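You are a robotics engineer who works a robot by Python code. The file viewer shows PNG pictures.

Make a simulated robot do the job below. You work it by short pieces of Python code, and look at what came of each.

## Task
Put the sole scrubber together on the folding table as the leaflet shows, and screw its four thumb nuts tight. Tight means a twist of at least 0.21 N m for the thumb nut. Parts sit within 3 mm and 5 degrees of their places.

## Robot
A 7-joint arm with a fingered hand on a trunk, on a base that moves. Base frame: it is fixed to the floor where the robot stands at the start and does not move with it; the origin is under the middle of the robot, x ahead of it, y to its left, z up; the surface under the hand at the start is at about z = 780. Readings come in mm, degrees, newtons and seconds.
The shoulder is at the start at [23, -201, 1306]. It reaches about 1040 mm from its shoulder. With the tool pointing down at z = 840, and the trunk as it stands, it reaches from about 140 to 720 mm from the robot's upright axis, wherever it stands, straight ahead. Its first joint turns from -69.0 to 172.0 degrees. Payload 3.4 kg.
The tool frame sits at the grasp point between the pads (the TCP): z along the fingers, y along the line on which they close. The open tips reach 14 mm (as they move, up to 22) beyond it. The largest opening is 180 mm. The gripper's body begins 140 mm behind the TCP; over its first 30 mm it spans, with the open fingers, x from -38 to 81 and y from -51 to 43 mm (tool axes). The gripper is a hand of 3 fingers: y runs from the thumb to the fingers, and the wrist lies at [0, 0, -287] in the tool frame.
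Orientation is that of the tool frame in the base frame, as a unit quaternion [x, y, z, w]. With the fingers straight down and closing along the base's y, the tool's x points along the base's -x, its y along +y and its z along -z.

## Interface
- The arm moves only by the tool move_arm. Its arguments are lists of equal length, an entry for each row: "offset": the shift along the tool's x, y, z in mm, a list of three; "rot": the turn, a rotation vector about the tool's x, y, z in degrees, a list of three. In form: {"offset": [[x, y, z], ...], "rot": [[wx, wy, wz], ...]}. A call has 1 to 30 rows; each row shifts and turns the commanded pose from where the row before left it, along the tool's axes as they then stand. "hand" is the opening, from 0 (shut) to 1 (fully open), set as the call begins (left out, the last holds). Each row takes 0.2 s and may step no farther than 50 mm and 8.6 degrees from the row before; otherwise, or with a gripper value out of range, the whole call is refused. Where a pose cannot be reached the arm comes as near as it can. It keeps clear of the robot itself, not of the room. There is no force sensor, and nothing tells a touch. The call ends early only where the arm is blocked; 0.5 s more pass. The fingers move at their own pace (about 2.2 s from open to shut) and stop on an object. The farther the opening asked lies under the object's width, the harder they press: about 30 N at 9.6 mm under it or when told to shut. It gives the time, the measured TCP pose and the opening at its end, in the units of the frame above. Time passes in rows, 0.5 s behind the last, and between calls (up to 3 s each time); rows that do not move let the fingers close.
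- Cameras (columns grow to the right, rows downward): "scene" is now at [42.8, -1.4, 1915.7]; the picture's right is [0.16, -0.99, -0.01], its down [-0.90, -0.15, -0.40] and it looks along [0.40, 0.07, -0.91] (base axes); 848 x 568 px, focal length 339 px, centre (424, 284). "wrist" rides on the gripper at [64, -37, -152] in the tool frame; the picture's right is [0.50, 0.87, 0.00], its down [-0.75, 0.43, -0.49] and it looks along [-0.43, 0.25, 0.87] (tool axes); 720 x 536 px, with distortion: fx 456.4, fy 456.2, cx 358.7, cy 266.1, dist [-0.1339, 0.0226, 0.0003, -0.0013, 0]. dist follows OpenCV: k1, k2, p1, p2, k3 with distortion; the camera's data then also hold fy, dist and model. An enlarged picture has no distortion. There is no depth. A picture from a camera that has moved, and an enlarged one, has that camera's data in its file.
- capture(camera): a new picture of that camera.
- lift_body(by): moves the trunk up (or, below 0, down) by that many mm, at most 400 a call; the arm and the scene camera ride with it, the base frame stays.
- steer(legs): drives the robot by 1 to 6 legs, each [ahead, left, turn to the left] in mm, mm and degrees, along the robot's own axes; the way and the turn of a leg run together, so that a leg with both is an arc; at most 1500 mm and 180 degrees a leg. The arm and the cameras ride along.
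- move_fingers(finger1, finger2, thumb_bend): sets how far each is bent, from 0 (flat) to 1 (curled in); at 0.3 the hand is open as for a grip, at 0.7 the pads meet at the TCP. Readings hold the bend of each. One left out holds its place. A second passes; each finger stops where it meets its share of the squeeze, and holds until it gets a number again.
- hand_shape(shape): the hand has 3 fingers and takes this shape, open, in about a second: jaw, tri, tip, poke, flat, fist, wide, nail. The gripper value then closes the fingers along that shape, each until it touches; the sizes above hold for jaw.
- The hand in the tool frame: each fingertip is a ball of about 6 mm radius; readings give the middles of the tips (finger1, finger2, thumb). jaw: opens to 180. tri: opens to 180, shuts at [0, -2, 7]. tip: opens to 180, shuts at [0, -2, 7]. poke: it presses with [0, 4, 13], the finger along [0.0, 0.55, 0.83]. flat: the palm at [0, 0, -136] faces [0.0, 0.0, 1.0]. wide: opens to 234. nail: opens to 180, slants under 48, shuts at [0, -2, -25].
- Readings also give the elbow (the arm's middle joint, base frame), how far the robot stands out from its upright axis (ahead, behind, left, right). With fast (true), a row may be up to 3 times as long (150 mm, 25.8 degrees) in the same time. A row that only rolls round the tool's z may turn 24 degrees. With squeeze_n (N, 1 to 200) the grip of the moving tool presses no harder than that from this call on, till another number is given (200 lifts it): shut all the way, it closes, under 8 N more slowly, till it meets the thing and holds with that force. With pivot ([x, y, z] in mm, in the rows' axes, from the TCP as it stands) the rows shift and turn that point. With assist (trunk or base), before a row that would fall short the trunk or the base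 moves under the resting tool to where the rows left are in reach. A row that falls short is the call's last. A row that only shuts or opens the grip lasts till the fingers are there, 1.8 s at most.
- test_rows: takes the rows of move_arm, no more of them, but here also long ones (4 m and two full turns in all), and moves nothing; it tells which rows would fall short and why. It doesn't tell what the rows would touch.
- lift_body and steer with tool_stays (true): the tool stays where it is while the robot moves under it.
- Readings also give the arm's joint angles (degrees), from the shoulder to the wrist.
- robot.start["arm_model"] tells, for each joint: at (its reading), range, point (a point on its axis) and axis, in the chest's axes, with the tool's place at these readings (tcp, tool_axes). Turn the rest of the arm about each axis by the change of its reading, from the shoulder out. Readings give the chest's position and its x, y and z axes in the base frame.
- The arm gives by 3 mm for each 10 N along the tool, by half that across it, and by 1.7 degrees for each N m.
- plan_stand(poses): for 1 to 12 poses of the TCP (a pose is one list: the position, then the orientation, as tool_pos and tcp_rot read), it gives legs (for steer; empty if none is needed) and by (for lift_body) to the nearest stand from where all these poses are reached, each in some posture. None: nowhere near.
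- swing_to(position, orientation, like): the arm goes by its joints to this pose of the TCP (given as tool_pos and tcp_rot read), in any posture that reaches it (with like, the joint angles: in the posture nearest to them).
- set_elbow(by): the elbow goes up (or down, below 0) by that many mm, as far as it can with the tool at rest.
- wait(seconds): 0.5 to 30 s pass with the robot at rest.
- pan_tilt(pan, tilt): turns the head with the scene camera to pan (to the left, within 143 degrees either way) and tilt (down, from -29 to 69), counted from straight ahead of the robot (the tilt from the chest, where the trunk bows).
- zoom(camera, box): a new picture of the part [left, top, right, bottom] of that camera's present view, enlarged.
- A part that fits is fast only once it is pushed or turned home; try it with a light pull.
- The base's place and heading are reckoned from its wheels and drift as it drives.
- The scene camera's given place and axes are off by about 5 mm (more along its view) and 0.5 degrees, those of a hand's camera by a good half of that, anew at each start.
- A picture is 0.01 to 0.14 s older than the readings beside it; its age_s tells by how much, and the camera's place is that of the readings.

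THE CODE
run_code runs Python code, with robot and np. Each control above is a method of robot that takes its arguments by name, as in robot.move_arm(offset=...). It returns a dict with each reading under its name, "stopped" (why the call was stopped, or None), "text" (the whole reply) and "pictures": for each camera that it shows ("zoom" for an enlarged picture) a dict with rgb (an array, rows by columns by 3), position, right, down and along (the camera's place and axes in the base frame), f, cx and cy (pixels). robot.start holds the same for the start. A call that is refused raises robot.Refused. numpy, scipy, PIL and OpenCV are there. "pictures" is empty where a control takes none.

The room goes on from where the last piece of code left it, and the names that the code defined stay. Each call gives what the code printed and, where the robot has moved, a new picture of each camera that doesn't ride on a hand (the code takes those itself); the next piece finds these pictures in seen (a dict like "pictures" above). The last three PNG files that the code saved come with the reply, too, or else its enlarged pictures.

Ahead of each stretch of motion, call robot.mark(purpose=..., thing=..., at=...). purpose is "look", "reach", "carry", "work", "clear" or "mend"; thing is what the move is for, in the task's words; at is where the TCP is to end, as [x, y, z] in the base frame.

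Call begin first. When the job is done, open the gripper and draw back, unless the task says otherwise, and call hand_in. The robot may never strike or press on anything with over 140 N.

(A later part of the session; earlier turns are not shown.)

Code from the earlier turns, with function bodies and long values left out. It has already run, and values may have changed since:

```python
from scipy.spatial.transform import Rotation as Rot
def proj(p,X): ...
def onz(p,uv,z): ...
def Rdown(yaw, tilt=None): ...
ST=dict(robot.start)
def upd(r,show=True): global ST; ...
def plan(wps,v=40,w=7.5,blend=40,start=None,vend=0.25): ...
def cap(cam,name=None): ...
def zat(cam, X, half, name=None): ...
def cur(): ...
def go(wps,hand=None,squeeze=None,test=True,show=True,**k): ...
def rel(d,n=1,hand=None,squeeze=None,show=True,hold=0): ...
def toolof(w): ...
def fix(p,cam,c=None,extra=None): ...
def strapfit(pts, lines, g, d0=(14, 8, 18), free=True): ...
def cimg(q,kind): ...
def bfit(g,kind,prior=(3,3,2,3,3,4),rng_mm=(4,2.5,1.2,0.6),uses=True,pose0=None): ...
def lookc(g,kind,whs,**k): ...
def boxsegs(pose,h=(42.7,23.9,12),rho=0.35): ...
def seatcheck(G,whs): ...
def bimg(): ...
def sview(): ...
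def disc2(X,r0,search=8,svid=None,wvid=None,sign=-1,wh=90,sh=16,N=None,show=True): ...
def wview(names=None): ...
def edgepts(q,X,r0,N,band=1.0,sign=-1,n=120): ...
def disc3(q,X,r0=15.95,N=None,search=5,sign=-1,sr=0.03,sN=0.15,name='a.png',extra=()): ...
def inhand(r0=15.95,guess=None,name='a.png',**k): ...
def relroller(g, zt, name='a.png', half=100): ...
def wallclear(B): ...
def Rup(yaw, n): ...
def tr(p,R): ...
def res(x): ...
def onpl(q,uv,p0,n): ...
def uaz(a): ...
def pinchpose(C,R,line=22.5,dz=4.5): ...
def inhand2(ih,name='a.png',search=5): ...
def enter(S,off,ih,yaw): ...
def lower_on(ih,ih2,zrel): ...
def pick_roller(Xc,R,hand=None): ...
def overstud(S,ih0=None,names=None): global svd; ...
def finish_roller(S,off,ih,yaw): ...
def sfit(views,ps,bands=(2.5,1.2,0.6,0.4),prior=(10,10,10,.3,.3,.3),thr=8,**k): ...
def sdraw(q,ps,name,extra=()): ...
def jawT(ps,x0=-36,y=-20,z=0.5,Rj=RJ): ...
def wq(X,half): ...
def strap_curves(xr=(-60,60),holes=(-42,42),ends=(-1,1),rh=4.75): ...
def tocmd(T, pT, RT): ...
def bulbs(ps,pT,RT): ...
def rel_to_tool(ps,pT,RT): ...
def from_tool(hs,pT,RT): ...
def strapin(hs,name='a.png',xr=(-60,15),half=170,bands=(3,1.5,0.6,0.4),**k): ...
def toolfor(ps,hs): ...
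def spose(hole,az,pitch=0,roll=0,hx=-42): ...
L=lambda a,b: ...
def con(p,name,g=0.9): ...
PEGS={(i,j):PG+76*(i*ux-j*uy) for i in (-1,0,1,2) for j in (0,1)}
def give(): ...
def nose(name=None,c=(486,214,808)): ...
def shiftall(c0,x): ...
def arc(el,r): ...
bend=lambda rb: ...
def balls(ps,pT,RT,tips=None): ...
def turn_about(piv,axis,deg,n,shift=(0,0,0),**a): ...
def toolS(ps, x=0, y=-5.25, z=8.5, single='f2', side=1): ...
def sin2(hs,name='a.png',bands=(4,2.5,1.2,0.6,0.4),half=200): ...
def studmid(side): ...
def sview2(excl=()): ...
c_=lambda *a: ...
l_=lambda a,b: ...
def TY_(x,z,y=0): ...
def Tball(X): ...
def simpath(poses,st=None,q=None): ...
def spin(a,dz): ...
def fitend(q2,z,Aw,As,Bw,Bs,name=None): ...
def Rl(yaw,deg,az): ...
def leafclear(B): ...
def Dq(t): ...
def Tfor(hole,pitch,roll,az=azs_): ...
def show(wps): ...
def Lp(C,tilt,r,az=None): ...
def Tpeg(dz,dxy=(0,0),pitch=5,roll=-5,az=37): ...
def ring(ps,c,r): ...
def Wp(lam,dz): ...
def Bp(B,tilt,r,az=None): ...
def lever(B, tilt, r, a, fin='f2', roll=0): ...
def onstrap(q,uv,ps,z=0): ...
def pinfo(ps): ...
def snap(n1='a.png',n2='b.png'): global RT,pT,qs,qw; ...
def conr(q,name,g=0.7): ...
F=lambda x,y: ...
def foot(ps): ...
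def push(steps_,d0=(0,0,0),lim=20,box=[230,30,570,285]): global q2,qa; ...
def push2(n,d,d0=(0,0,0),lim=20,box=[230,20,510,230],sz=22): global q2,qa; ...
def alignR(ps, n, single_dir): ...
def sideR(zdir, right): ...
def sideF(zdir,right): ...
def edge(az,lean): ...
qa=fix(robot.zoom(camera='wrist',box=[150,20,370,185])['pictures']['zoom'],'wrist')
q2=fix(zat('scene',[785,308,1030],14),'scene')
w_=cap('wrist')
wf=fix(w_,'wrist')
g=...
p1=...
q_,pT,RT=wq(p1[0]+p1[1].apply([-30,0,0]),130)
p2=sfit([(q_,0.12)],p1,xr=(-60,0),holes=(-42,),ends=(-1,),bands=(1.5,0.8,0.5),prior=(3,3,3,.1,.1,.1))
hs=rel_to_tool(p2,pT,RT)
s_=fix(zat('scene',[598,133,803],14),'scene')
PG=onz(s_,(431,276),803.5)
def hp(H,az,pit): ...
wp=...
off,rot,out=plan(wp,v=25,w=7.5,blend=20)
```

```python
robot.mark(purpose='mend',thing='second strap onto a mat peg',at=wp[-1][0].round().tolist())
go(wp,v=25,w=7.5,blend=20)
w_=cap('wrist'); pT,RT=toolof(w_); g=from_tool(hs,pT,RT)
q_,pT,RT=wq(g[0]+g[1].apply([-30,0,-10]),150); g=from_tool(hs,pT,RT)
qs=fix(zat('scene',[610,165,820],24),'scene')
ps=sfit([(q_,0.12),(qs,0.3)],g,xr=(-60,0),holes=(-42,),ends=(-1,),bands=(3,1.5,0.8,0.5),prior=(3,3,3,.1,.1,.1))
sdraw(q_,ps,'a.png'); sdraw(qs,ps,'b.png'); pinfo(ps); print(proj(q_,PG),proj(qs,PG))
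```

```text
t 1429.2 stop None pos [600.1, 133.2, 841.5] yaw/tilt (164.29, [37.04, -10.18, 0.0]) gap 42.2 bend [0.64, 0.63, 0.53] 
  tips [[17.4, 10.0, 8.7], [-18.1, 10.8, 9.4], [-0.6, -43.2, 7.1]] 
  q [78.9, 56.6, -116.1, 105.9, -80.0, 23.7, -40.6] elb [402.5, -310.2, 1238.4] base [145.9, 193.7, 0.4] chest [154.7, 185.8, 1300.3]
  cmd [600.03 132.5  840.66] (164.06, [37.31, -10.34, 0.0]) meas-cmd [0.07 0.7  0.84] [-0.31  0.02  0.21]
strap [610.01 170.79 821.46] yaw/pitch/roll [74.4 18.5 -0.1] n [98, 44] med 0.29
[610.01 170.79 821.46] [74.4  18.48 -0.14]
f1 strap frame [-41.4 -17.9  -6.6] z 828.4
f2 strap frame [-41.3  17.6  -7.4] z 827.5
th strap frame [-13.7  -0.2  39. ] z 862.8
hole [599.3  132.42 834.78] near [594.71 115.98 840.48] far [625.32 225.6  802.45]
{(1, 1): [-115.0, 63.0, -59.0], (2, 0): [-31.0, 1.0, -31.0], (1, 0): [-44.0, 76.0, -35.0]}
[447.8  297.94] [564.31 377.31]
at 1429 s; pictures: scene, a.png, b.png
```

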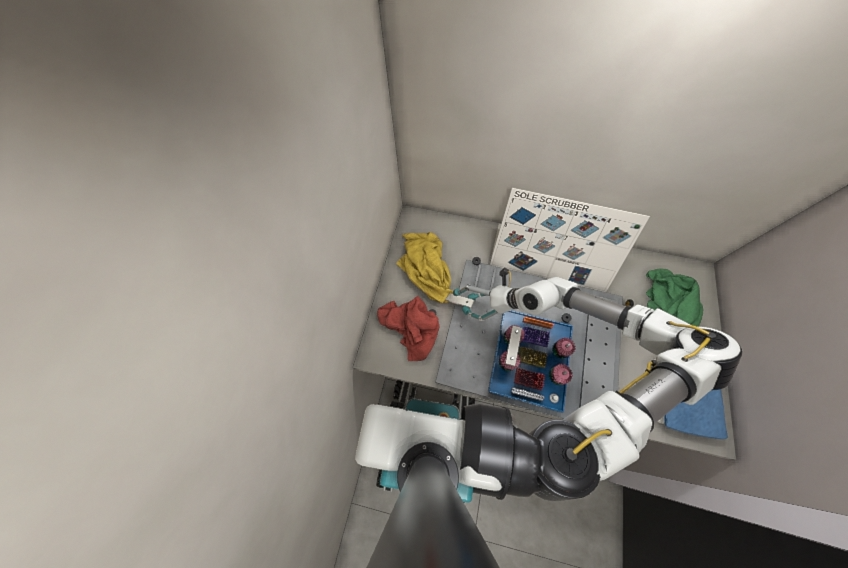

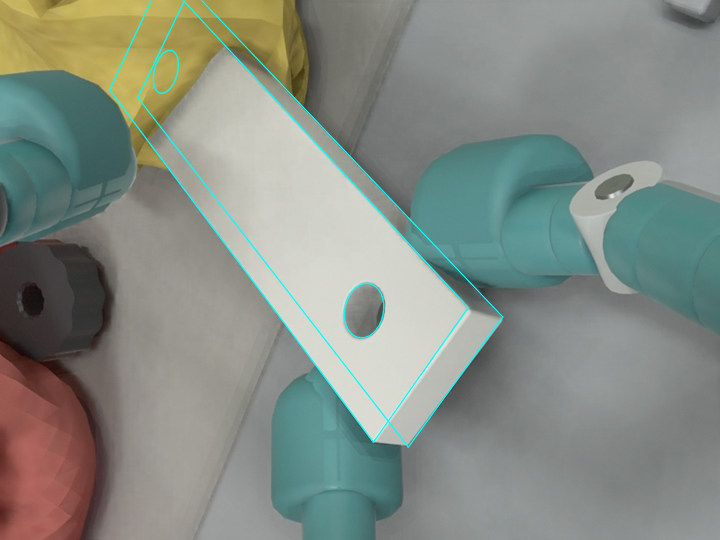

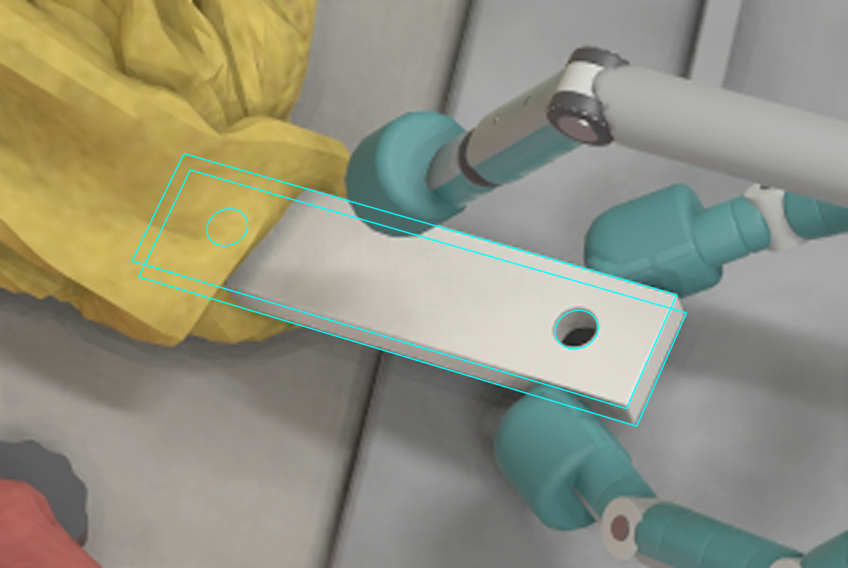

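```python
p0,R0=cur(); mouth=ps[0]+ps[1].apply([-42,0,-8]); d_=np.r_[(PG-mouth)[:2],0]; print(mouth,d_)
go([(p0+d_+[0,0,-18],R0),(p0+d_+[0,0,-30],R0)],v=7,w=3,blend=3); print(give())
w_=cap('wrist'); pT,RT=toolof(w_); g=spose(PG+[0,0,1.5],74.4,2)
q_,pT,RT=wq(g[0]+g[1].apply([-30,0,-5]),130); con(q_,'a.png')
qs=fix(zat('scene',[610,165,810],22),'scene'); con(qs,'b.png')
```

```text
[598.64 129.97 827.19] [1.13 1.89 0.  ]
t 1430.9 stop None pos [601.4, 134.5, 813.3] yaw/tilt (164.29, [37.15, -10.2, 0.0]) gap 41.9 bend [0.64, 0.63, 0.53] 
  tips [[16.2, 10.6, 9.1], [-18.1, 10.8, 9.4], [-0.6, -43.2, 7.1]] 
  q [74.9, 54.9, -115.5, 102.7, -79.0, 21.5, -43.7] elb [405.9, -304.0, 1220.0] base [145.9, 193.8, 0.4] chest [154.4, 185.9, 1300.4]
  cmd [601.16 134.39 810.66] (164.06, [37.31, -10.34, 0.0]) meas-cmd [0.24 0.11 2.64] [-0.2   0.    0.21]
[0.24 0.11 2.64]
at 1431 s; pictures: scene, a.png, b.png
```

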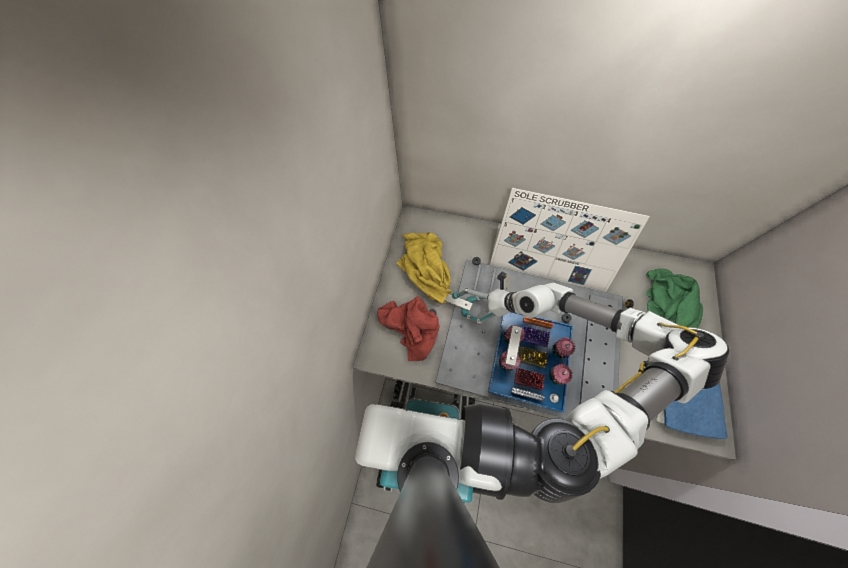

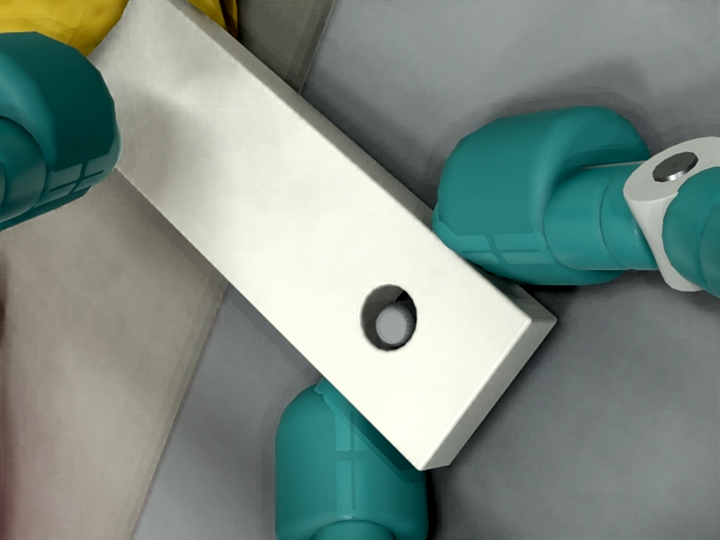

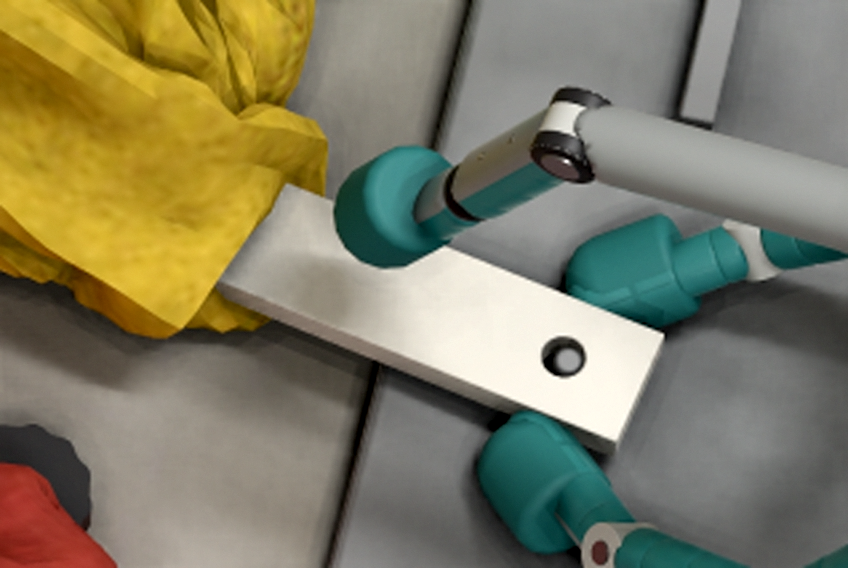

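```python
r=upd(robot.move_fingers(finger1=0.585,finger2=0.585,thumb_bend=0.585),False)
p0,R0=cur()
robot.mark(purpose='mend',thing='pull the yellow shirt off the second strap',at=[600,228,865])
go([(p0+[0,3,32],R0),((600,222,868),Rl(140,8,255))],v=22,w=7,blend=12)
g=spose(PG+[0,0,-5],72,-3)
q_,pT,RT=wq(g[0]+g[1].apply([25,0,0]),230); con(q_,'a.png',0.8)
qs=fix(zat('scene',[610,190,810],30),'scene'); con(qs,'b.png',0.8)
```

```text
t 1434.5 stop None pos [600.5, 222.9, 868.0] yaw/tilt (139.9, [7.85, -2.25, 0.0]) gap 39.4 bend [0.6, 0.52, 0.58] 
  tips [[23.9, 15.1, 9.0], [-40.2, 23.8, 10.7], [0.3, -33.7, 7.4]] 
  q [95.4, 22.7, -118.2, 99.0, -90.2, 55.3, 25.6] elb [537.2, -126.2, 1313.6] base [145.9, 193.8, 0.4] chest [155.7, 190.1, 1298.6]
  cmd [600. 222. 868.] (140.0, [7.73, -2.07, 0.0]) meas-cmd [0.5 0.9 0. ] [ 0.12 -0.17 -0.11]
at 1434 s; pictures: scene, a.png, b.png
```

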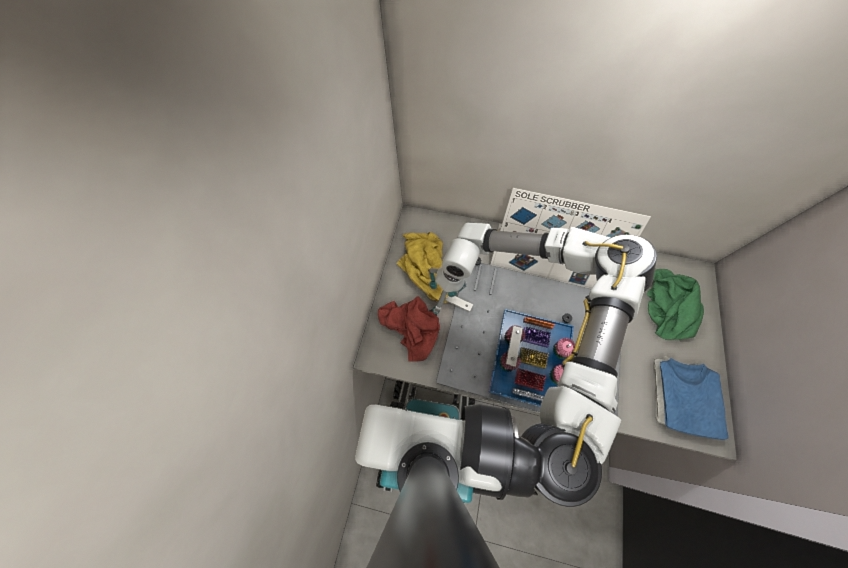

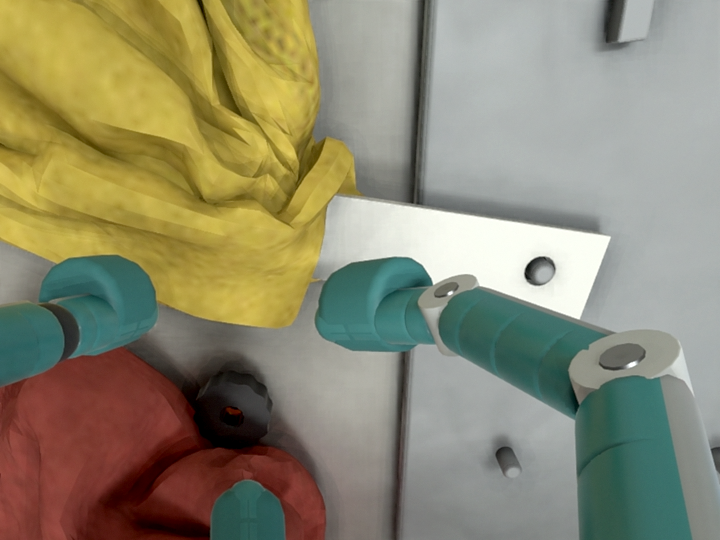

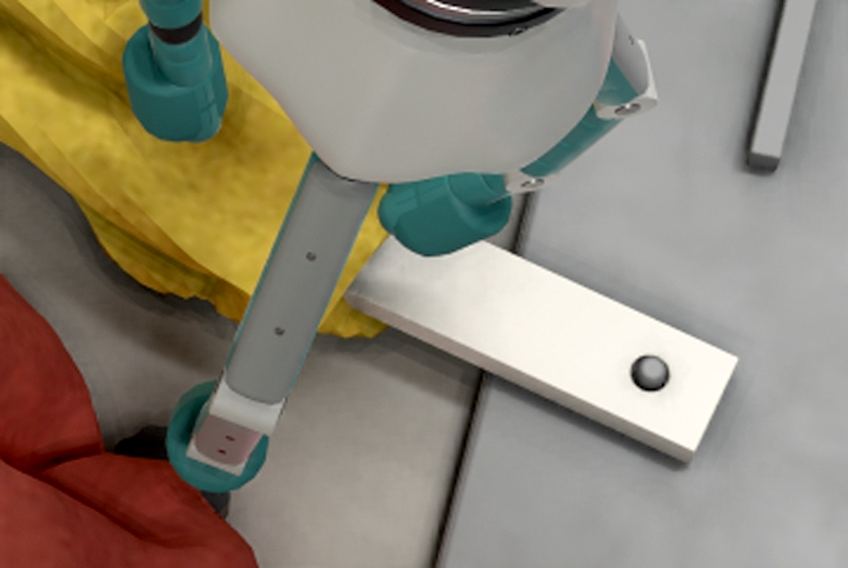

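```python
ps=sfit([(q_,0.12),(qs,0.3)],spose(PG+[0,0,-3],66,-3),xr=(-60,15),holes=(-42,),ends=(-1,),bands=(6,3,1.5,0.8,0.5),prior=(3,3,3,.2,.2,.2))
pinfo(ps); sdraw(q_,ps,'a.png')
for uv in [(280,195),(295,327),(330,225),(200,315),(345,145)]: print(uv,onstrap(q_,uv,ps,4),onz(q_,uv,810).round(0))
print(onz(q_,(232,412),798))
```

```text
strap [611.17 173.74 804.15] yaw/pitch/roll [73.  -0.9  4.6] n [76, 75] med 0.39
[611.17 173.74 804.15] [73.   -0.87  4.56]
f1 strap frame [22.9 12.6 50.4] z 855.7
f2 strap frame [40.1 74.8 46.1] z 856.7
th strap frame [76.4 15.8 58.7] z 865.0
hole [598.89 133.58 803.5 ] near [593.63 116.37 803.23] far [628.7  231.12 805.06]
{(1, 1): [-132.0, 60.0, -5.0], (2, 0): [-42.0, 0.0, -2.0], (1, 0): [-57.0, 75.0, -7.0]}
(280, 195) [ 44.9 -11.9   4. ] [636. 213. 810.]
(295, 327) [32.9 29.8  4. ] [592. 214. 810.]
(330, 225) [27.6 -5.2  4. ] [625. 198. 810.]
(200, 315) [66.1 30.8  4. ] [601. 246. 810.]
(345, 145) [ 27.6 -29.    4. ] [647. 192. 810.]
[555.88 244.22 798.  ]
at 1434 s; pictures: a.png
```

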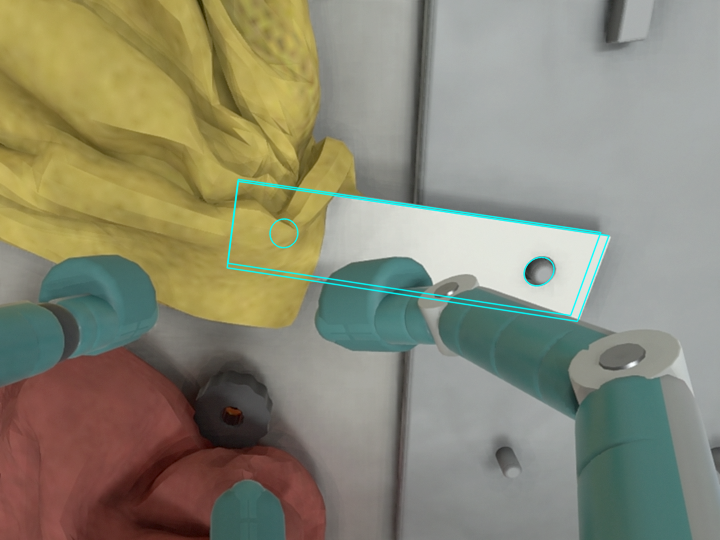

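```python
C=ps[0]+ps[1].apply([70,26,0]); C[2]=806
r=upd(robot.move_fingers(finger1=0.635,finger2=0.635,thumb_bend=0.635),False)
go([(C+[0,0,25],Rdown(133)),(C,Rdown(133))],v=14,w=5,blend=8,squeeze=200); print(give())
q_,pT,RT=wq(C,170); con(q_,'w.png',0.8)
r=upd(robot.move_fingers(finger1=0.745,finger2=0.745,thumb_bend=0.745))
q_,pT,RT=wq(C,170); con(q_,'a.png',0.8)
qs=fix(zat('scene',[610,210,810],28),'scene'); con(qs,'b.png',0.8)
```

```text
t 1437.3 stop None pos [608.2, 248.5, 809.3] yaw/tilt (133.23, [-0.06, 0.15, 0.0]) gap 22.4 bend [0.64, 0.63, 0.63] 
  tips [[17.4, 10.6, 5.9], [-19.6, 10.9, 7.9], [0.0, -21.3, 7.5]] 
  q [89.3, 11.1, -120.4, 85.0, -88.7, 59.5, 31.1] elb [552.9, -51.5, 1278.4] base [145.9, 193.8, 0.4] chest [155.4, 191.2, 1304.4]
  cmd [606.83 248.22 806.  ] (133.0, [0.0, 0.0, 0.0]) meas-cmd [1.37 0.28 3.3 ] [-0.06  0.15  0.23]
[1.37 0.28 3.3 ]
t 1438.6 stop None pos [606.4, 248.3, 806.8] yaw/tilt (133.23, [0.09, 0.21, 0.0]) gap 0.1 bend [0.71, 0.71, 0.72] 
  tips [[3.7, 3.7, 5.0], [-4.0, 2.0, 3.5], [0.1, -4.8, 6.2]] 
  q [89.1, 11.2, -120.5, 85.0, -88.8, 59.3, 31.0] elb [551.1, -52.0, 1273.1] base [145.8, 193.8, 0.4] chest [154.2, 191.1, 1303.1]
at 1439 s; pictures: scene, w.png, a.png, b.png
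```

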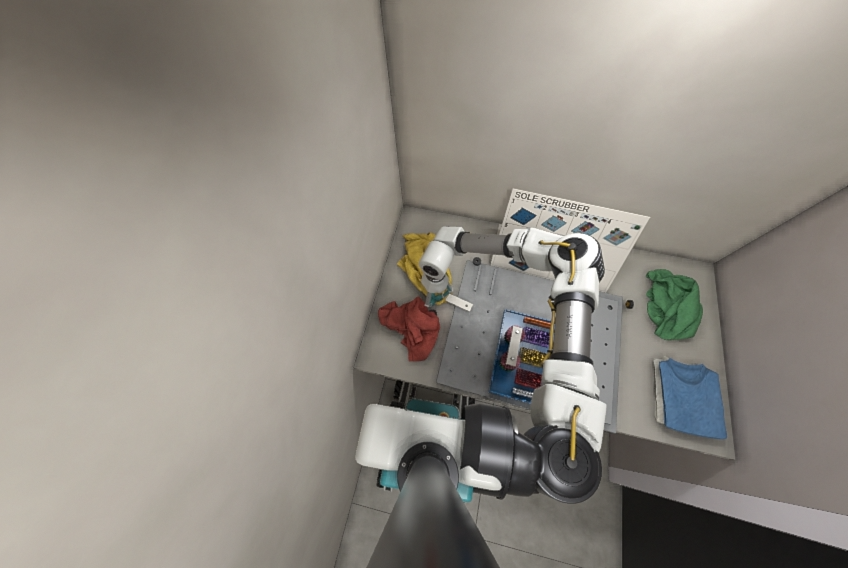

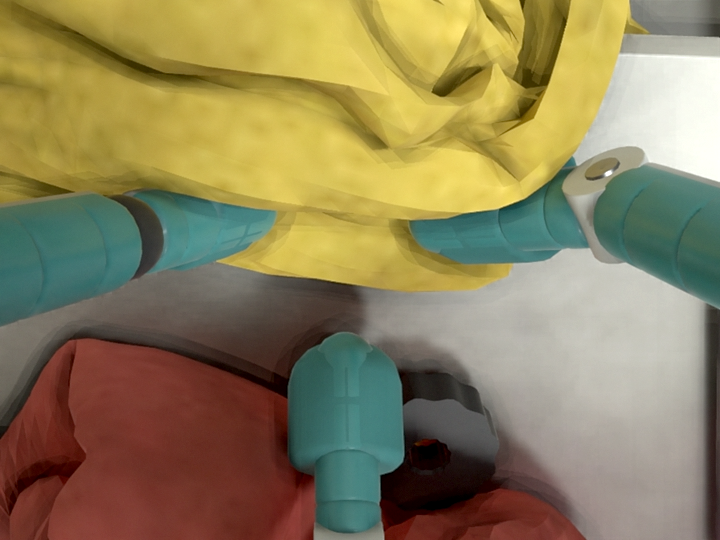

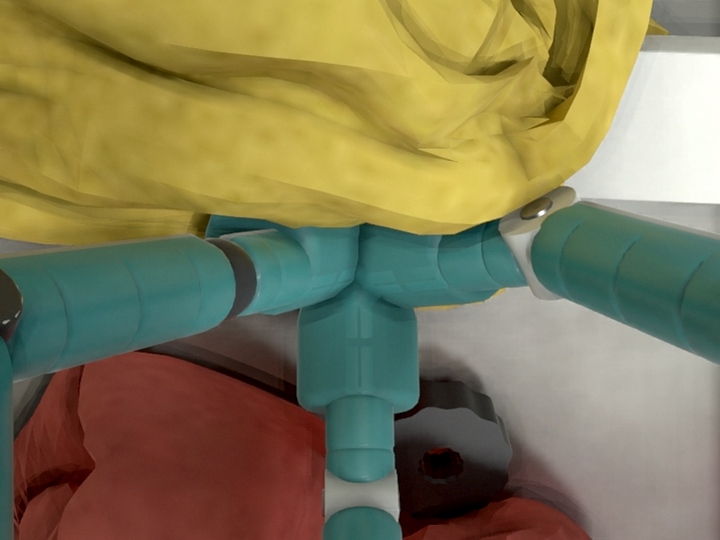

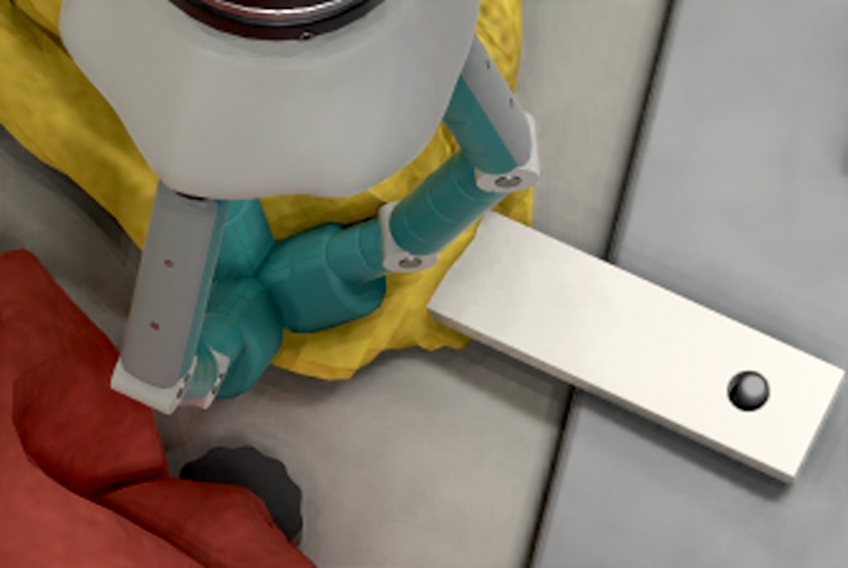

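```python
rel(uaz(85)*14+np.array([0,0,14]),3); 
q_,pT,RT=wq(cur()[0]+[0,-15,-10],200); con(q_,'a.png',0.8)
qs=fix(zat('scene',[610,215,810],28),'scene'); con(qs,'b.png',0.8)
```

```text
t 1439.7 stop None pos [607.9, 261.5, 819.4] yaw/tilt (133.23, [0.09, 0.21, 0.0]) gap 0.1 bend [0.71, 0.71, 0.72] 
  tips [[3.7, 3.7, 5.0], [-4.0, 2.0, 3.5], [0.1, -4.8, 6.2]] 
  q [89.8, 9.9, -119.5, 84.4, -87.8, 60.5, 31.2] elb [557.1, -43.2, 1283.2] base [145.9, 193.8, 0.4] chest [154.3, 191.3, 1303.1]
  cmd [608.05 262.17 820.  ] (133.0, [0.0, 0.0, 0.0]) meas-cmd [-0.15 -0.67 -0.6 ] [0.09 0.21 0.23]
at 1440 s; pictures: scene, a.png, b.png
```

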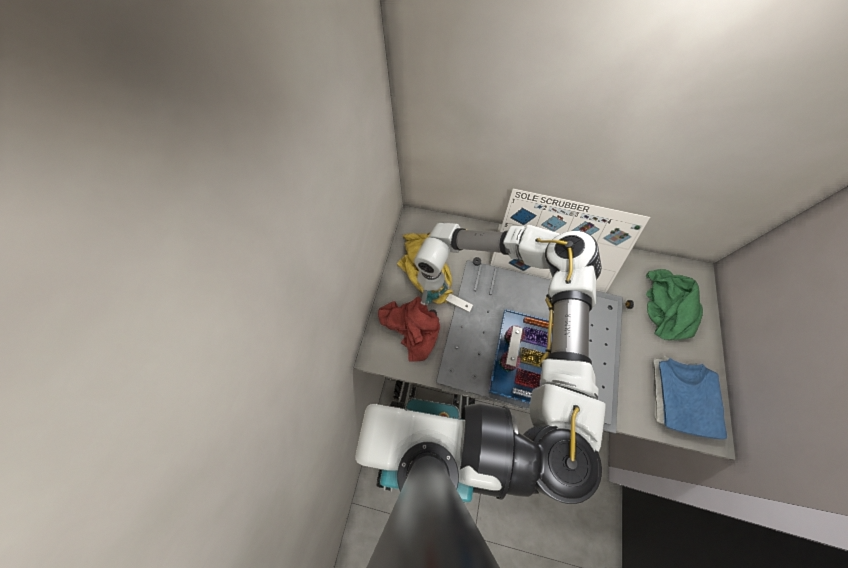

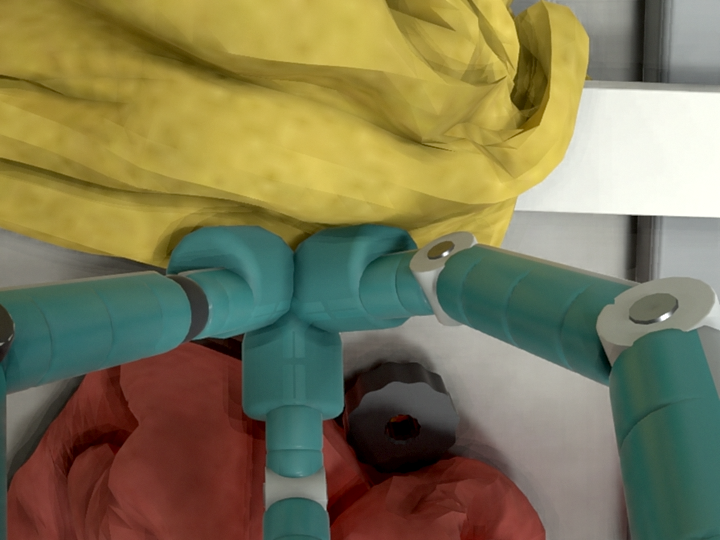

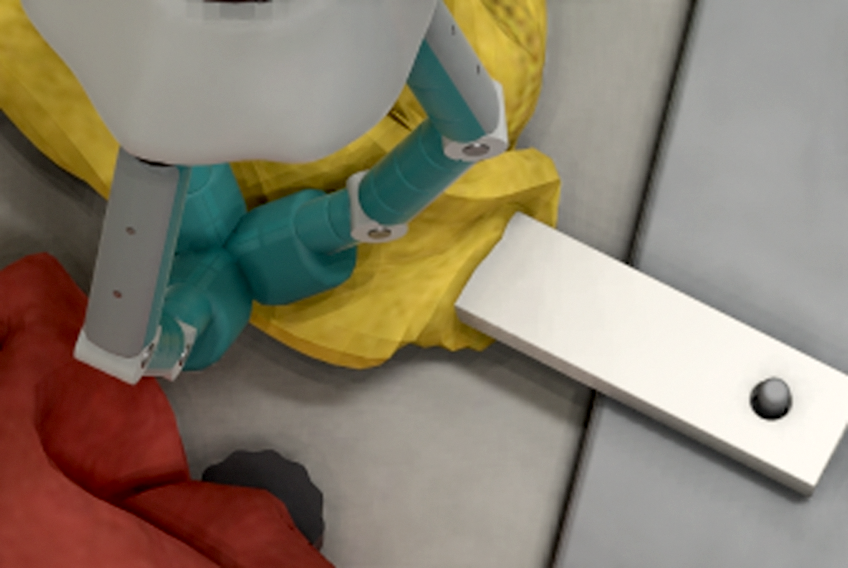

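```python
for uv in [(480,175),(380,160),(250,140),(100,115)]: X=onz(q_,uv,820); print(X.round(0),ps[1].inv().apply(X-ps[0]).round(0))
C=ps[0]+ps[1].apply([88,8,0]); C[2]=812; print(C)
r=upd(robot.move_fingers(finger1=0.66,finger2=0.66,thumb_bend=0.66),False)
go([(cur()[0]+[3,0,26],Rdown(133)),(C+[0,0,38],Rdown(133))],v=16,w=5,blend=8,show=False)
r=upd(robot.move_fingers(finger1=0.6,finger2=0.6,thumb_bend=0.6),False)
go([(C,Rdown(133))],v=12,w=5); print(give())
q_,pT,RT=wq(C,170); con(q_,'a.png',0.8)
qs=fix(zat('scene',[620,235,810],28),'scene'); con(qs,'b.png',0.8)
```

```text
[627. 216. 820.] [45. -1. 15.]
[636. 235. 820.] [66. -4. 15.]
[647. 259. 820.] [92. -8. 15.]
[660. 285. 820.] [121. -13.  15.]
[629.26 260.21 812.  ]
t 1445.1 stop None pos [628.9, 260.2, 813.8] yaw/tilt (133.33, [-0.12, 0.3, 0.0]) gap 34.4 bend [0.6, 0.6, 0.6] 
  tips [[24.8, 13.5, 7.4], [-25.3, 14.3, 6.6], [-0.4, -28.9, 6.9]] 
  q [88.4, 9.8, -118.8, 80.2, -87.1, 61.0, 27.3] elb [554.8, -43.4, 1274.5] base [145.9, 193.8, 0.4] chest [154.2, 191.3, 1303.1]
  cmd [629.26 260.21 812.  ] (133.0, [0.0, 0.0, 0.0]) meas-cmd [-0.36 -0.01  1.8 ] [-0.12  0.3   0.33]
[-0.36 -0.01  1.8 ]
at 1446 s; pictures: scene, a.png, b.png
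```

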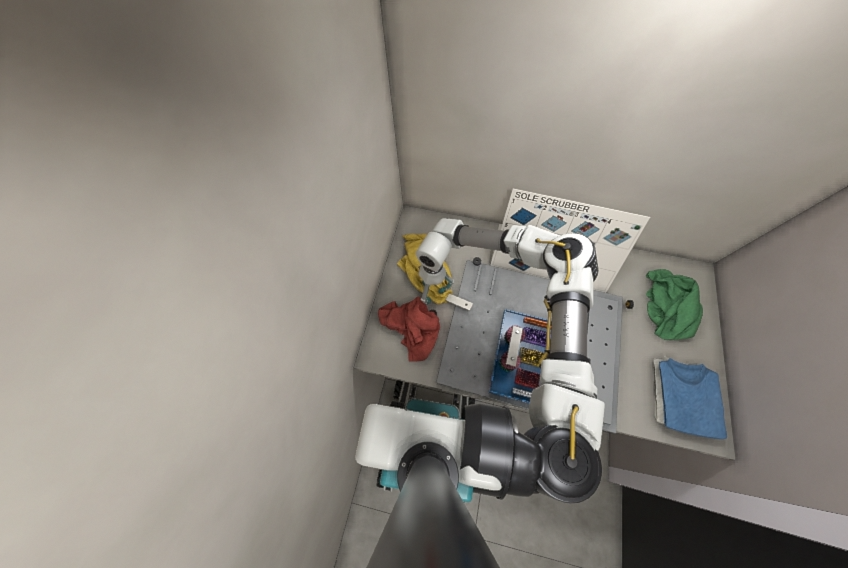

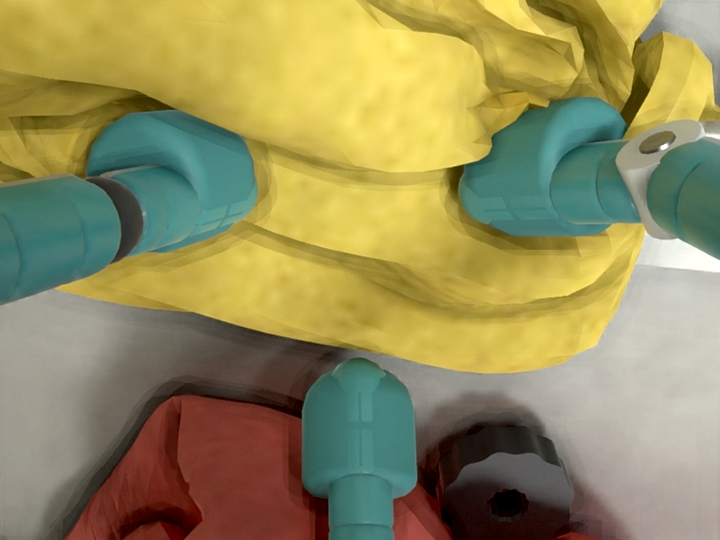

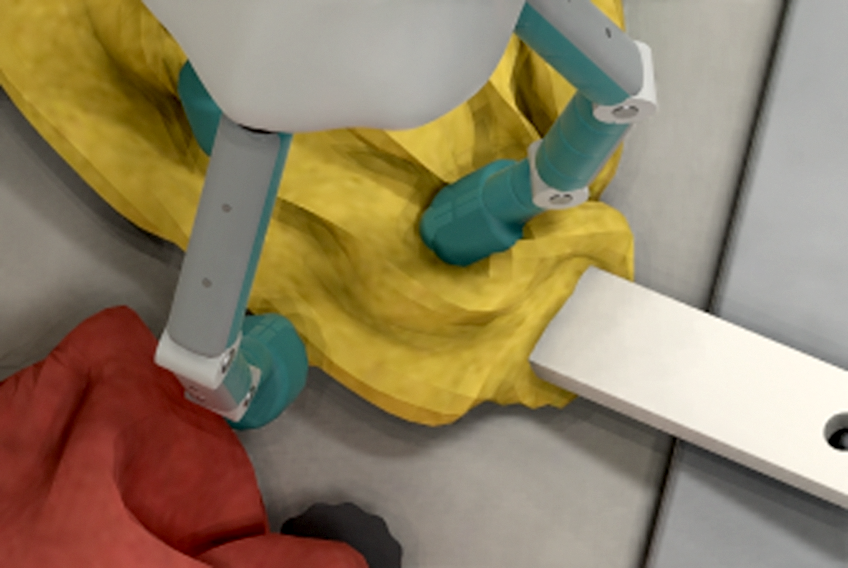

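```python
r=upd(robot.move_fingers(finger2=0.69),False)
r=upd(robot.move_fingers(finger1=0.745,finger2=0.745,thumb_bend=0.745))
rel(uaz(80)*8+np.array([0,0,6]),2)
q_,pT,RT=wq(cur()[0]+[-5,-25,-10],230); con(q_,'a.png',0.8)
qs=fix(zat('scene',[615,205,810],32),'scene'); con(qs,'b.png',0.8)
```

```text
t 1447.8 stop None pos [630.0, 259.3, 812.1] yaw/tilt (133.33, [0.05, 0.11, 0.0]) gap 5.4 bend [0.67, 0.72, 0.69] 
  tips [[10.1, 8.0, 6.1], [-0.9, 2.0, 2.3], [0.1, -9.5, 7.4]] 
  q [88.3, 9.8, -118.8, 80.0, -87.1, 61.0, 27.1] elb [556.2, -44.4, 1275.6] base [145.9, 193.8, 0.4] chest [154.3, 191.3, 1303.1]
t 1448.9 stop None pos [631.4, 267.5, 817.6] yaw/tilt (133.33, [-0.01, 0.26, 0.0]) gap 5.1 bend [0.68, 0.72, 0.69] 
  tips [[10.1, 8.0, 6.1], [-2.2, 1.5, 3.2], [0.1, -9.5, 7.4]] 
  q [88.6, 8.9, -118.3, 79.4, -86.6, 61.7, 27.2] elb [558.9, -38.4, 1276.5] base [145.9, 193.8, 0.4] chest [154.4, 191.3, 1303.1]
  cmd [630.65 268.09 818.  ] (133.0, [0.0, 0.0, 0.0]) meas-cmd [ 0.75 -0.59 -0.4 ] [-0.01  0.26  0.33]
at 1449 s; pictures: scene, a.png, b.png
```

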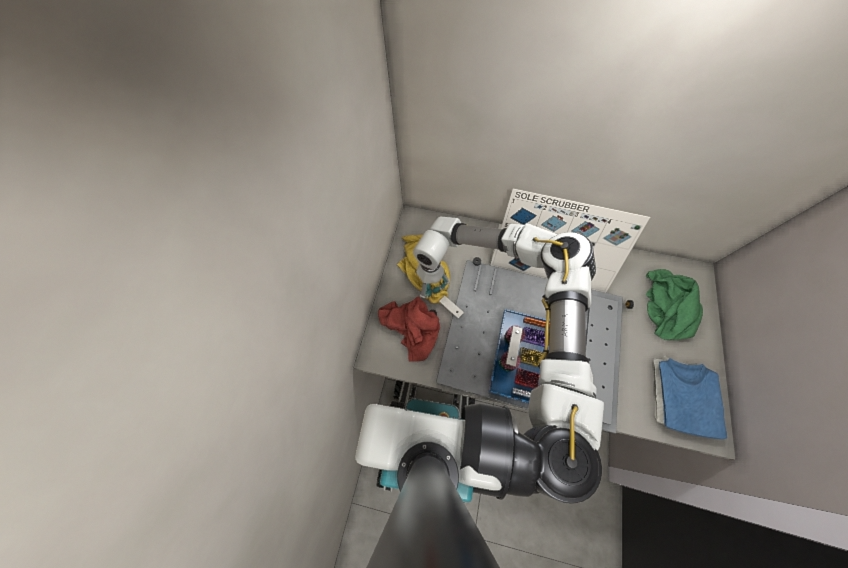

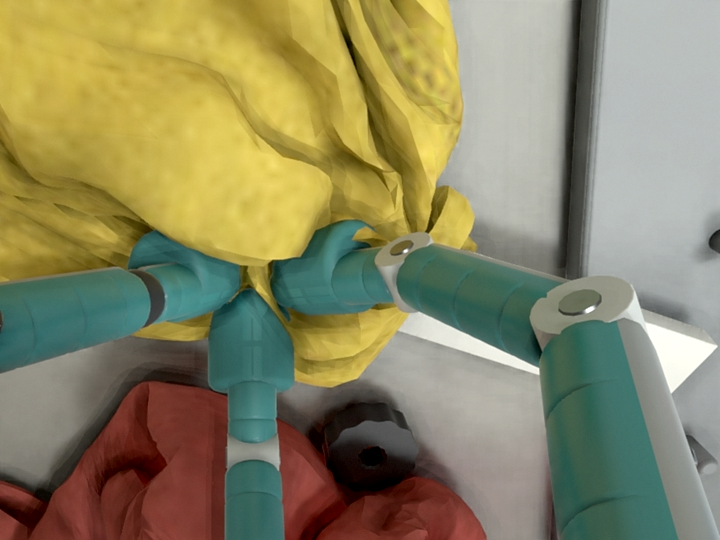

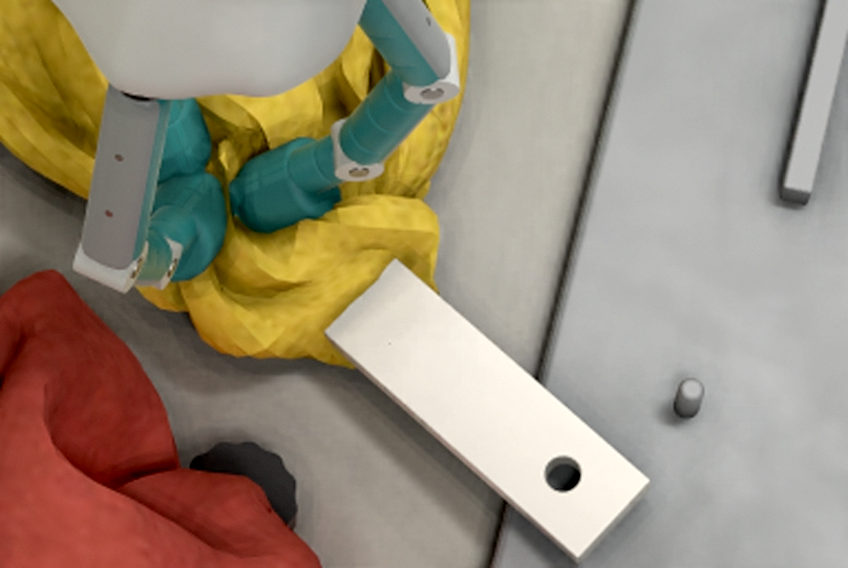

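```python
import inspect
q=fix(zat('scene',[620,220,800],60),'scene'); con(q,'a.png',0.7)
w=cap('wrist'); conr(w,'b.png',0.8)
s=cap('scene','c.png')
print(cur(), ST['bend'])
```

```text
(array([630.65, 268.09, 818.  ]), Rotation.from_matrix(array([[ 0.68, -0.73,  0.  ],
                            [-0.73, -0.68, -0.  ],
                            [ 0.  , -0.  , -1.  ]]))) [0.68, 0.72, 0.69]
at 1449 s; pictures: a.png, b.png, c.png
```

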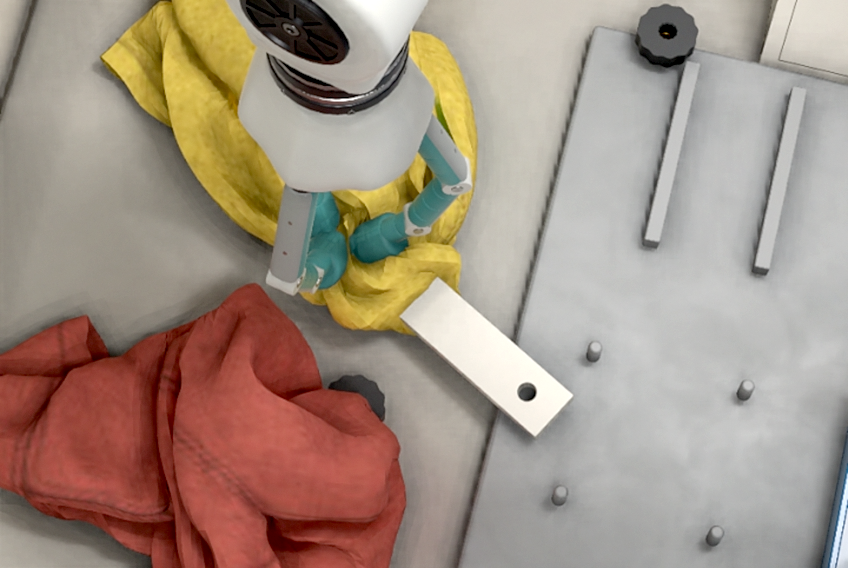

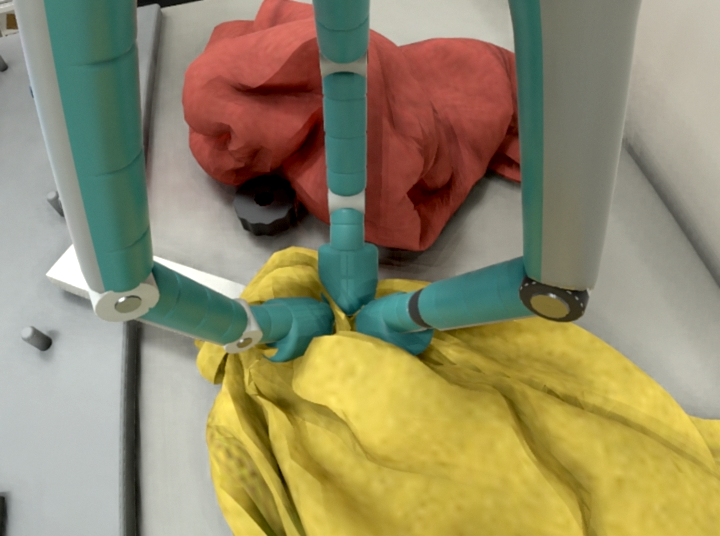

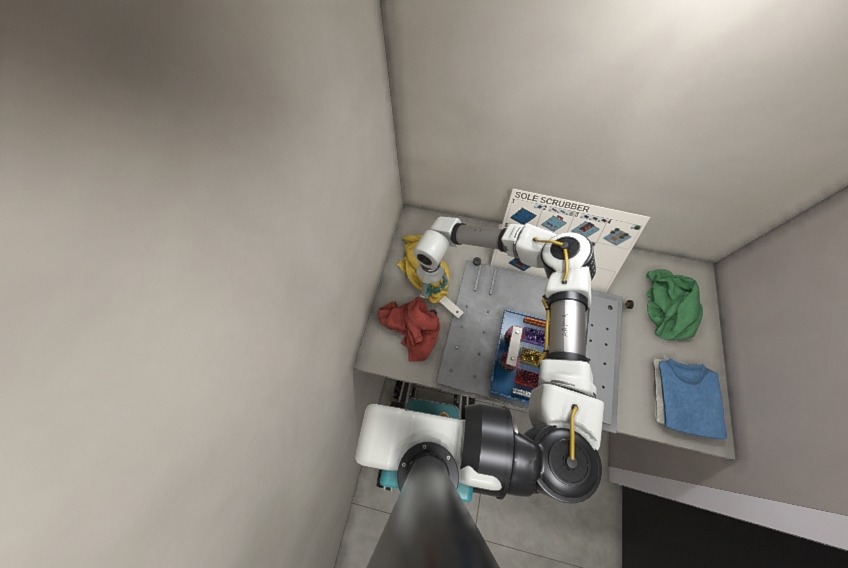

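```python
print(hs, PG, PEGS)
q=fix(zat('scene',[595,195,795],26),'scene'); con(q,'a.png',0.8)
```

```text
(array([ -0.63, -23.78,  35.73]), Rotation.from_matrix(array([[-0.01, -1.  , -0.01],
                            [-0.69,  0.01, -0.73],
                            [ 0.73, -0.01, -0.69]]))) [599.76 131.86 803.5 ] {(-1, 0): array([371.28, 155.21, 802.  ]), (-1, 1): array([364.03,  79.56, 802.  ]), (0, 0): array([446.93, 147.97, 802.  ]), (0, 1): array([439.69,  72.31, 802.  ]), (1, 0): array([522.58, 140.73, 802.  ]), (1, 1): array([515.34,  65.07, 802.  ]), (2, 0): array([598.24, 133.48, 802.  ]), (2, 1): array([591.  ,  57.83, 802.  ])}
at 1449 s; pictures: a.png
```

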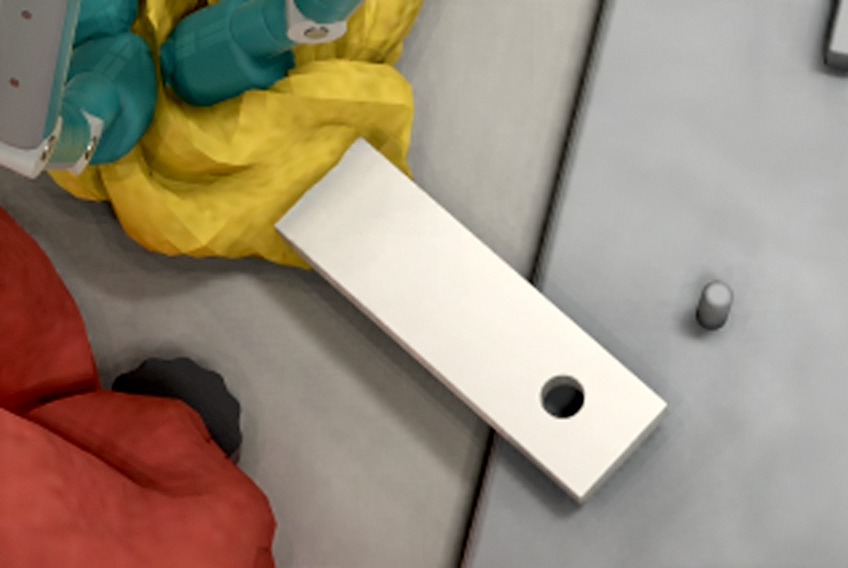

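```python
qs_=q
g=spose([570,163,800],53,0,0)
qw,pT,RT=wq([585,185,797],150); conr(qw,'b.png',0.8)
ps=strapfit([(qs_,c_(-60,-14,0),(666,407),1.5),(qs_,c_(-60,14,0),(582,498),1.5),(qs_,c_(-42,0,0),(563,397),1.5)],
 [(qs_,l_((-60,-14,0),(60,-14,0)),(362,139),1.5),(qs_,l_((-60,14,0),(60,14,0)),(277,226),1.5)],g,free=False)
pinfo(ps); sdraw(qw,ps,'c.png')
```

```text
res [ 0.1 -0.1  0.1 -0.2 -0.3  0.3 -0.1  0.   0.   0.   0. ] d [14.  8. 18.]
[600.73 196.3  786.59] [56.63 -3.62 -2.23]
f1 strap frame [67.6  4.8 20.9] z 811.5
f2 strap frame [77.  15.1 23.6] z 814.4
th strap frame [86.9 10.6 18.6] z 810.2
hole [577.67 161.3  783.93] near [567.79 146.29 782.8 ] far [633.66 246.31 790.38]
{(1, 1): [-155.0, -2.0, 25.0], (2, 0): [-53.0, -33.0, 18.0], (1, 0): [-88.0, 34.0, 22.0]}
at 1449 s; pictures: b.png, c.png
```

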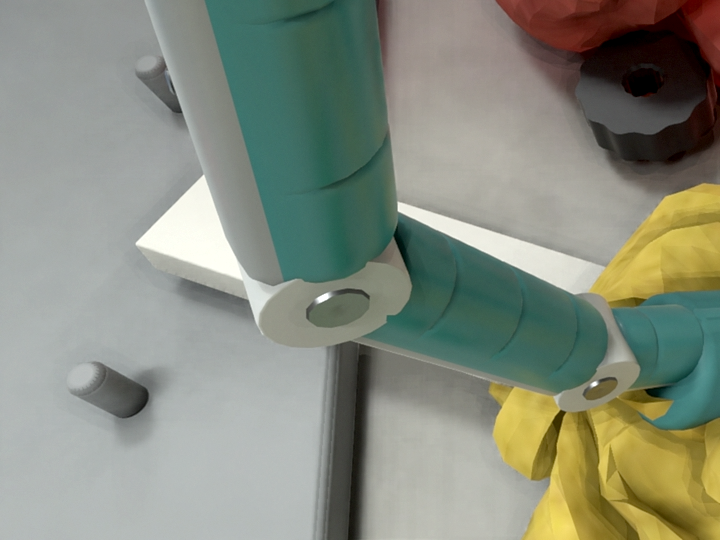

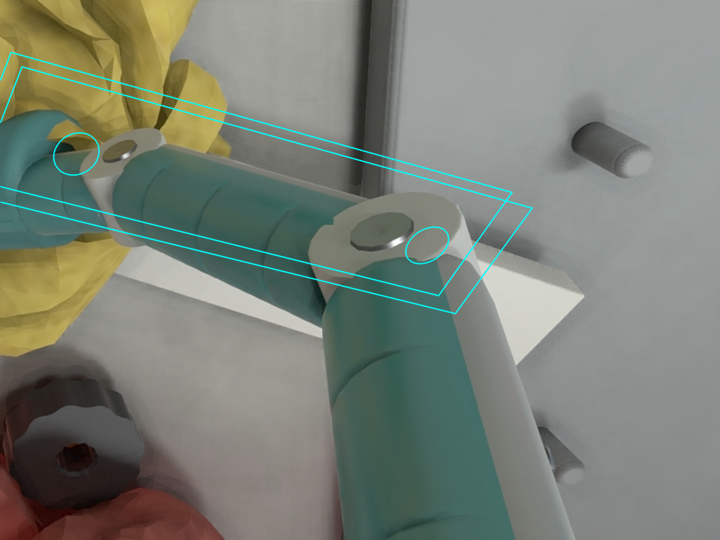

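```python
ps=strapfit([(qs_,c_(-60,-14,0),(666,407),1.5),(qs_,c_(-60,14,0),(582,498),1.5),(qs_,c_(-42,0,0),(563,397),1.5),(qw,c_(-60,-14,0),F(136,243),1.5)],
 [(qs_,l_((-60,-14,0),(60,-14,0)),(362,139),1.5),(qs_,l_((-60,14,0),(60,14,0)),(277,226),1.5),(qw,l_((-60,14,0),(60,14,0)),F(400,203),1.5),(qw,l_((-60,14,0),(60,14,0)),F(600,265),1.5),(qw,l_((-60,14,0),(-60,-14,0)),F(203,177),1.5)],g,free=False)
pinfo(ps); sdraw(qw,ps,'c.png')
print(ST['joint angles'])
```

```text
res [ -0.2   0.6  -2.5  -0.   -1.9   0.3   1.4 -11.8  -0.4   0.4  -1.7   0.5  -0.7   0.    0.    0. ] d [14.  8. 18.]
[595.39 196.89 801.73] [55.16  0.32 -1.5 ]
f1 strap frame [68.6  2.3 10.2] z 811.5
f2 strap frame [77.4 12.9 13.5] z 814.4
th strap frame [87.7  8.5  9.2] z 810.2
hole [571.4  162.42 801.96] near [561.12 147.64 802.06] far [629.66 246.14 801.39]
{(1, 1): [-154.0, -10.0, -1.0], (2, 0): [-50.0, -39.0, -1.0], (1, 0): [-88.0, 28.0, 1.0]}
[88.6, 8.9, -118.3, 79.4, -86.6, 61.7, 27.2]
at 1449 s; pictures: c.png
```

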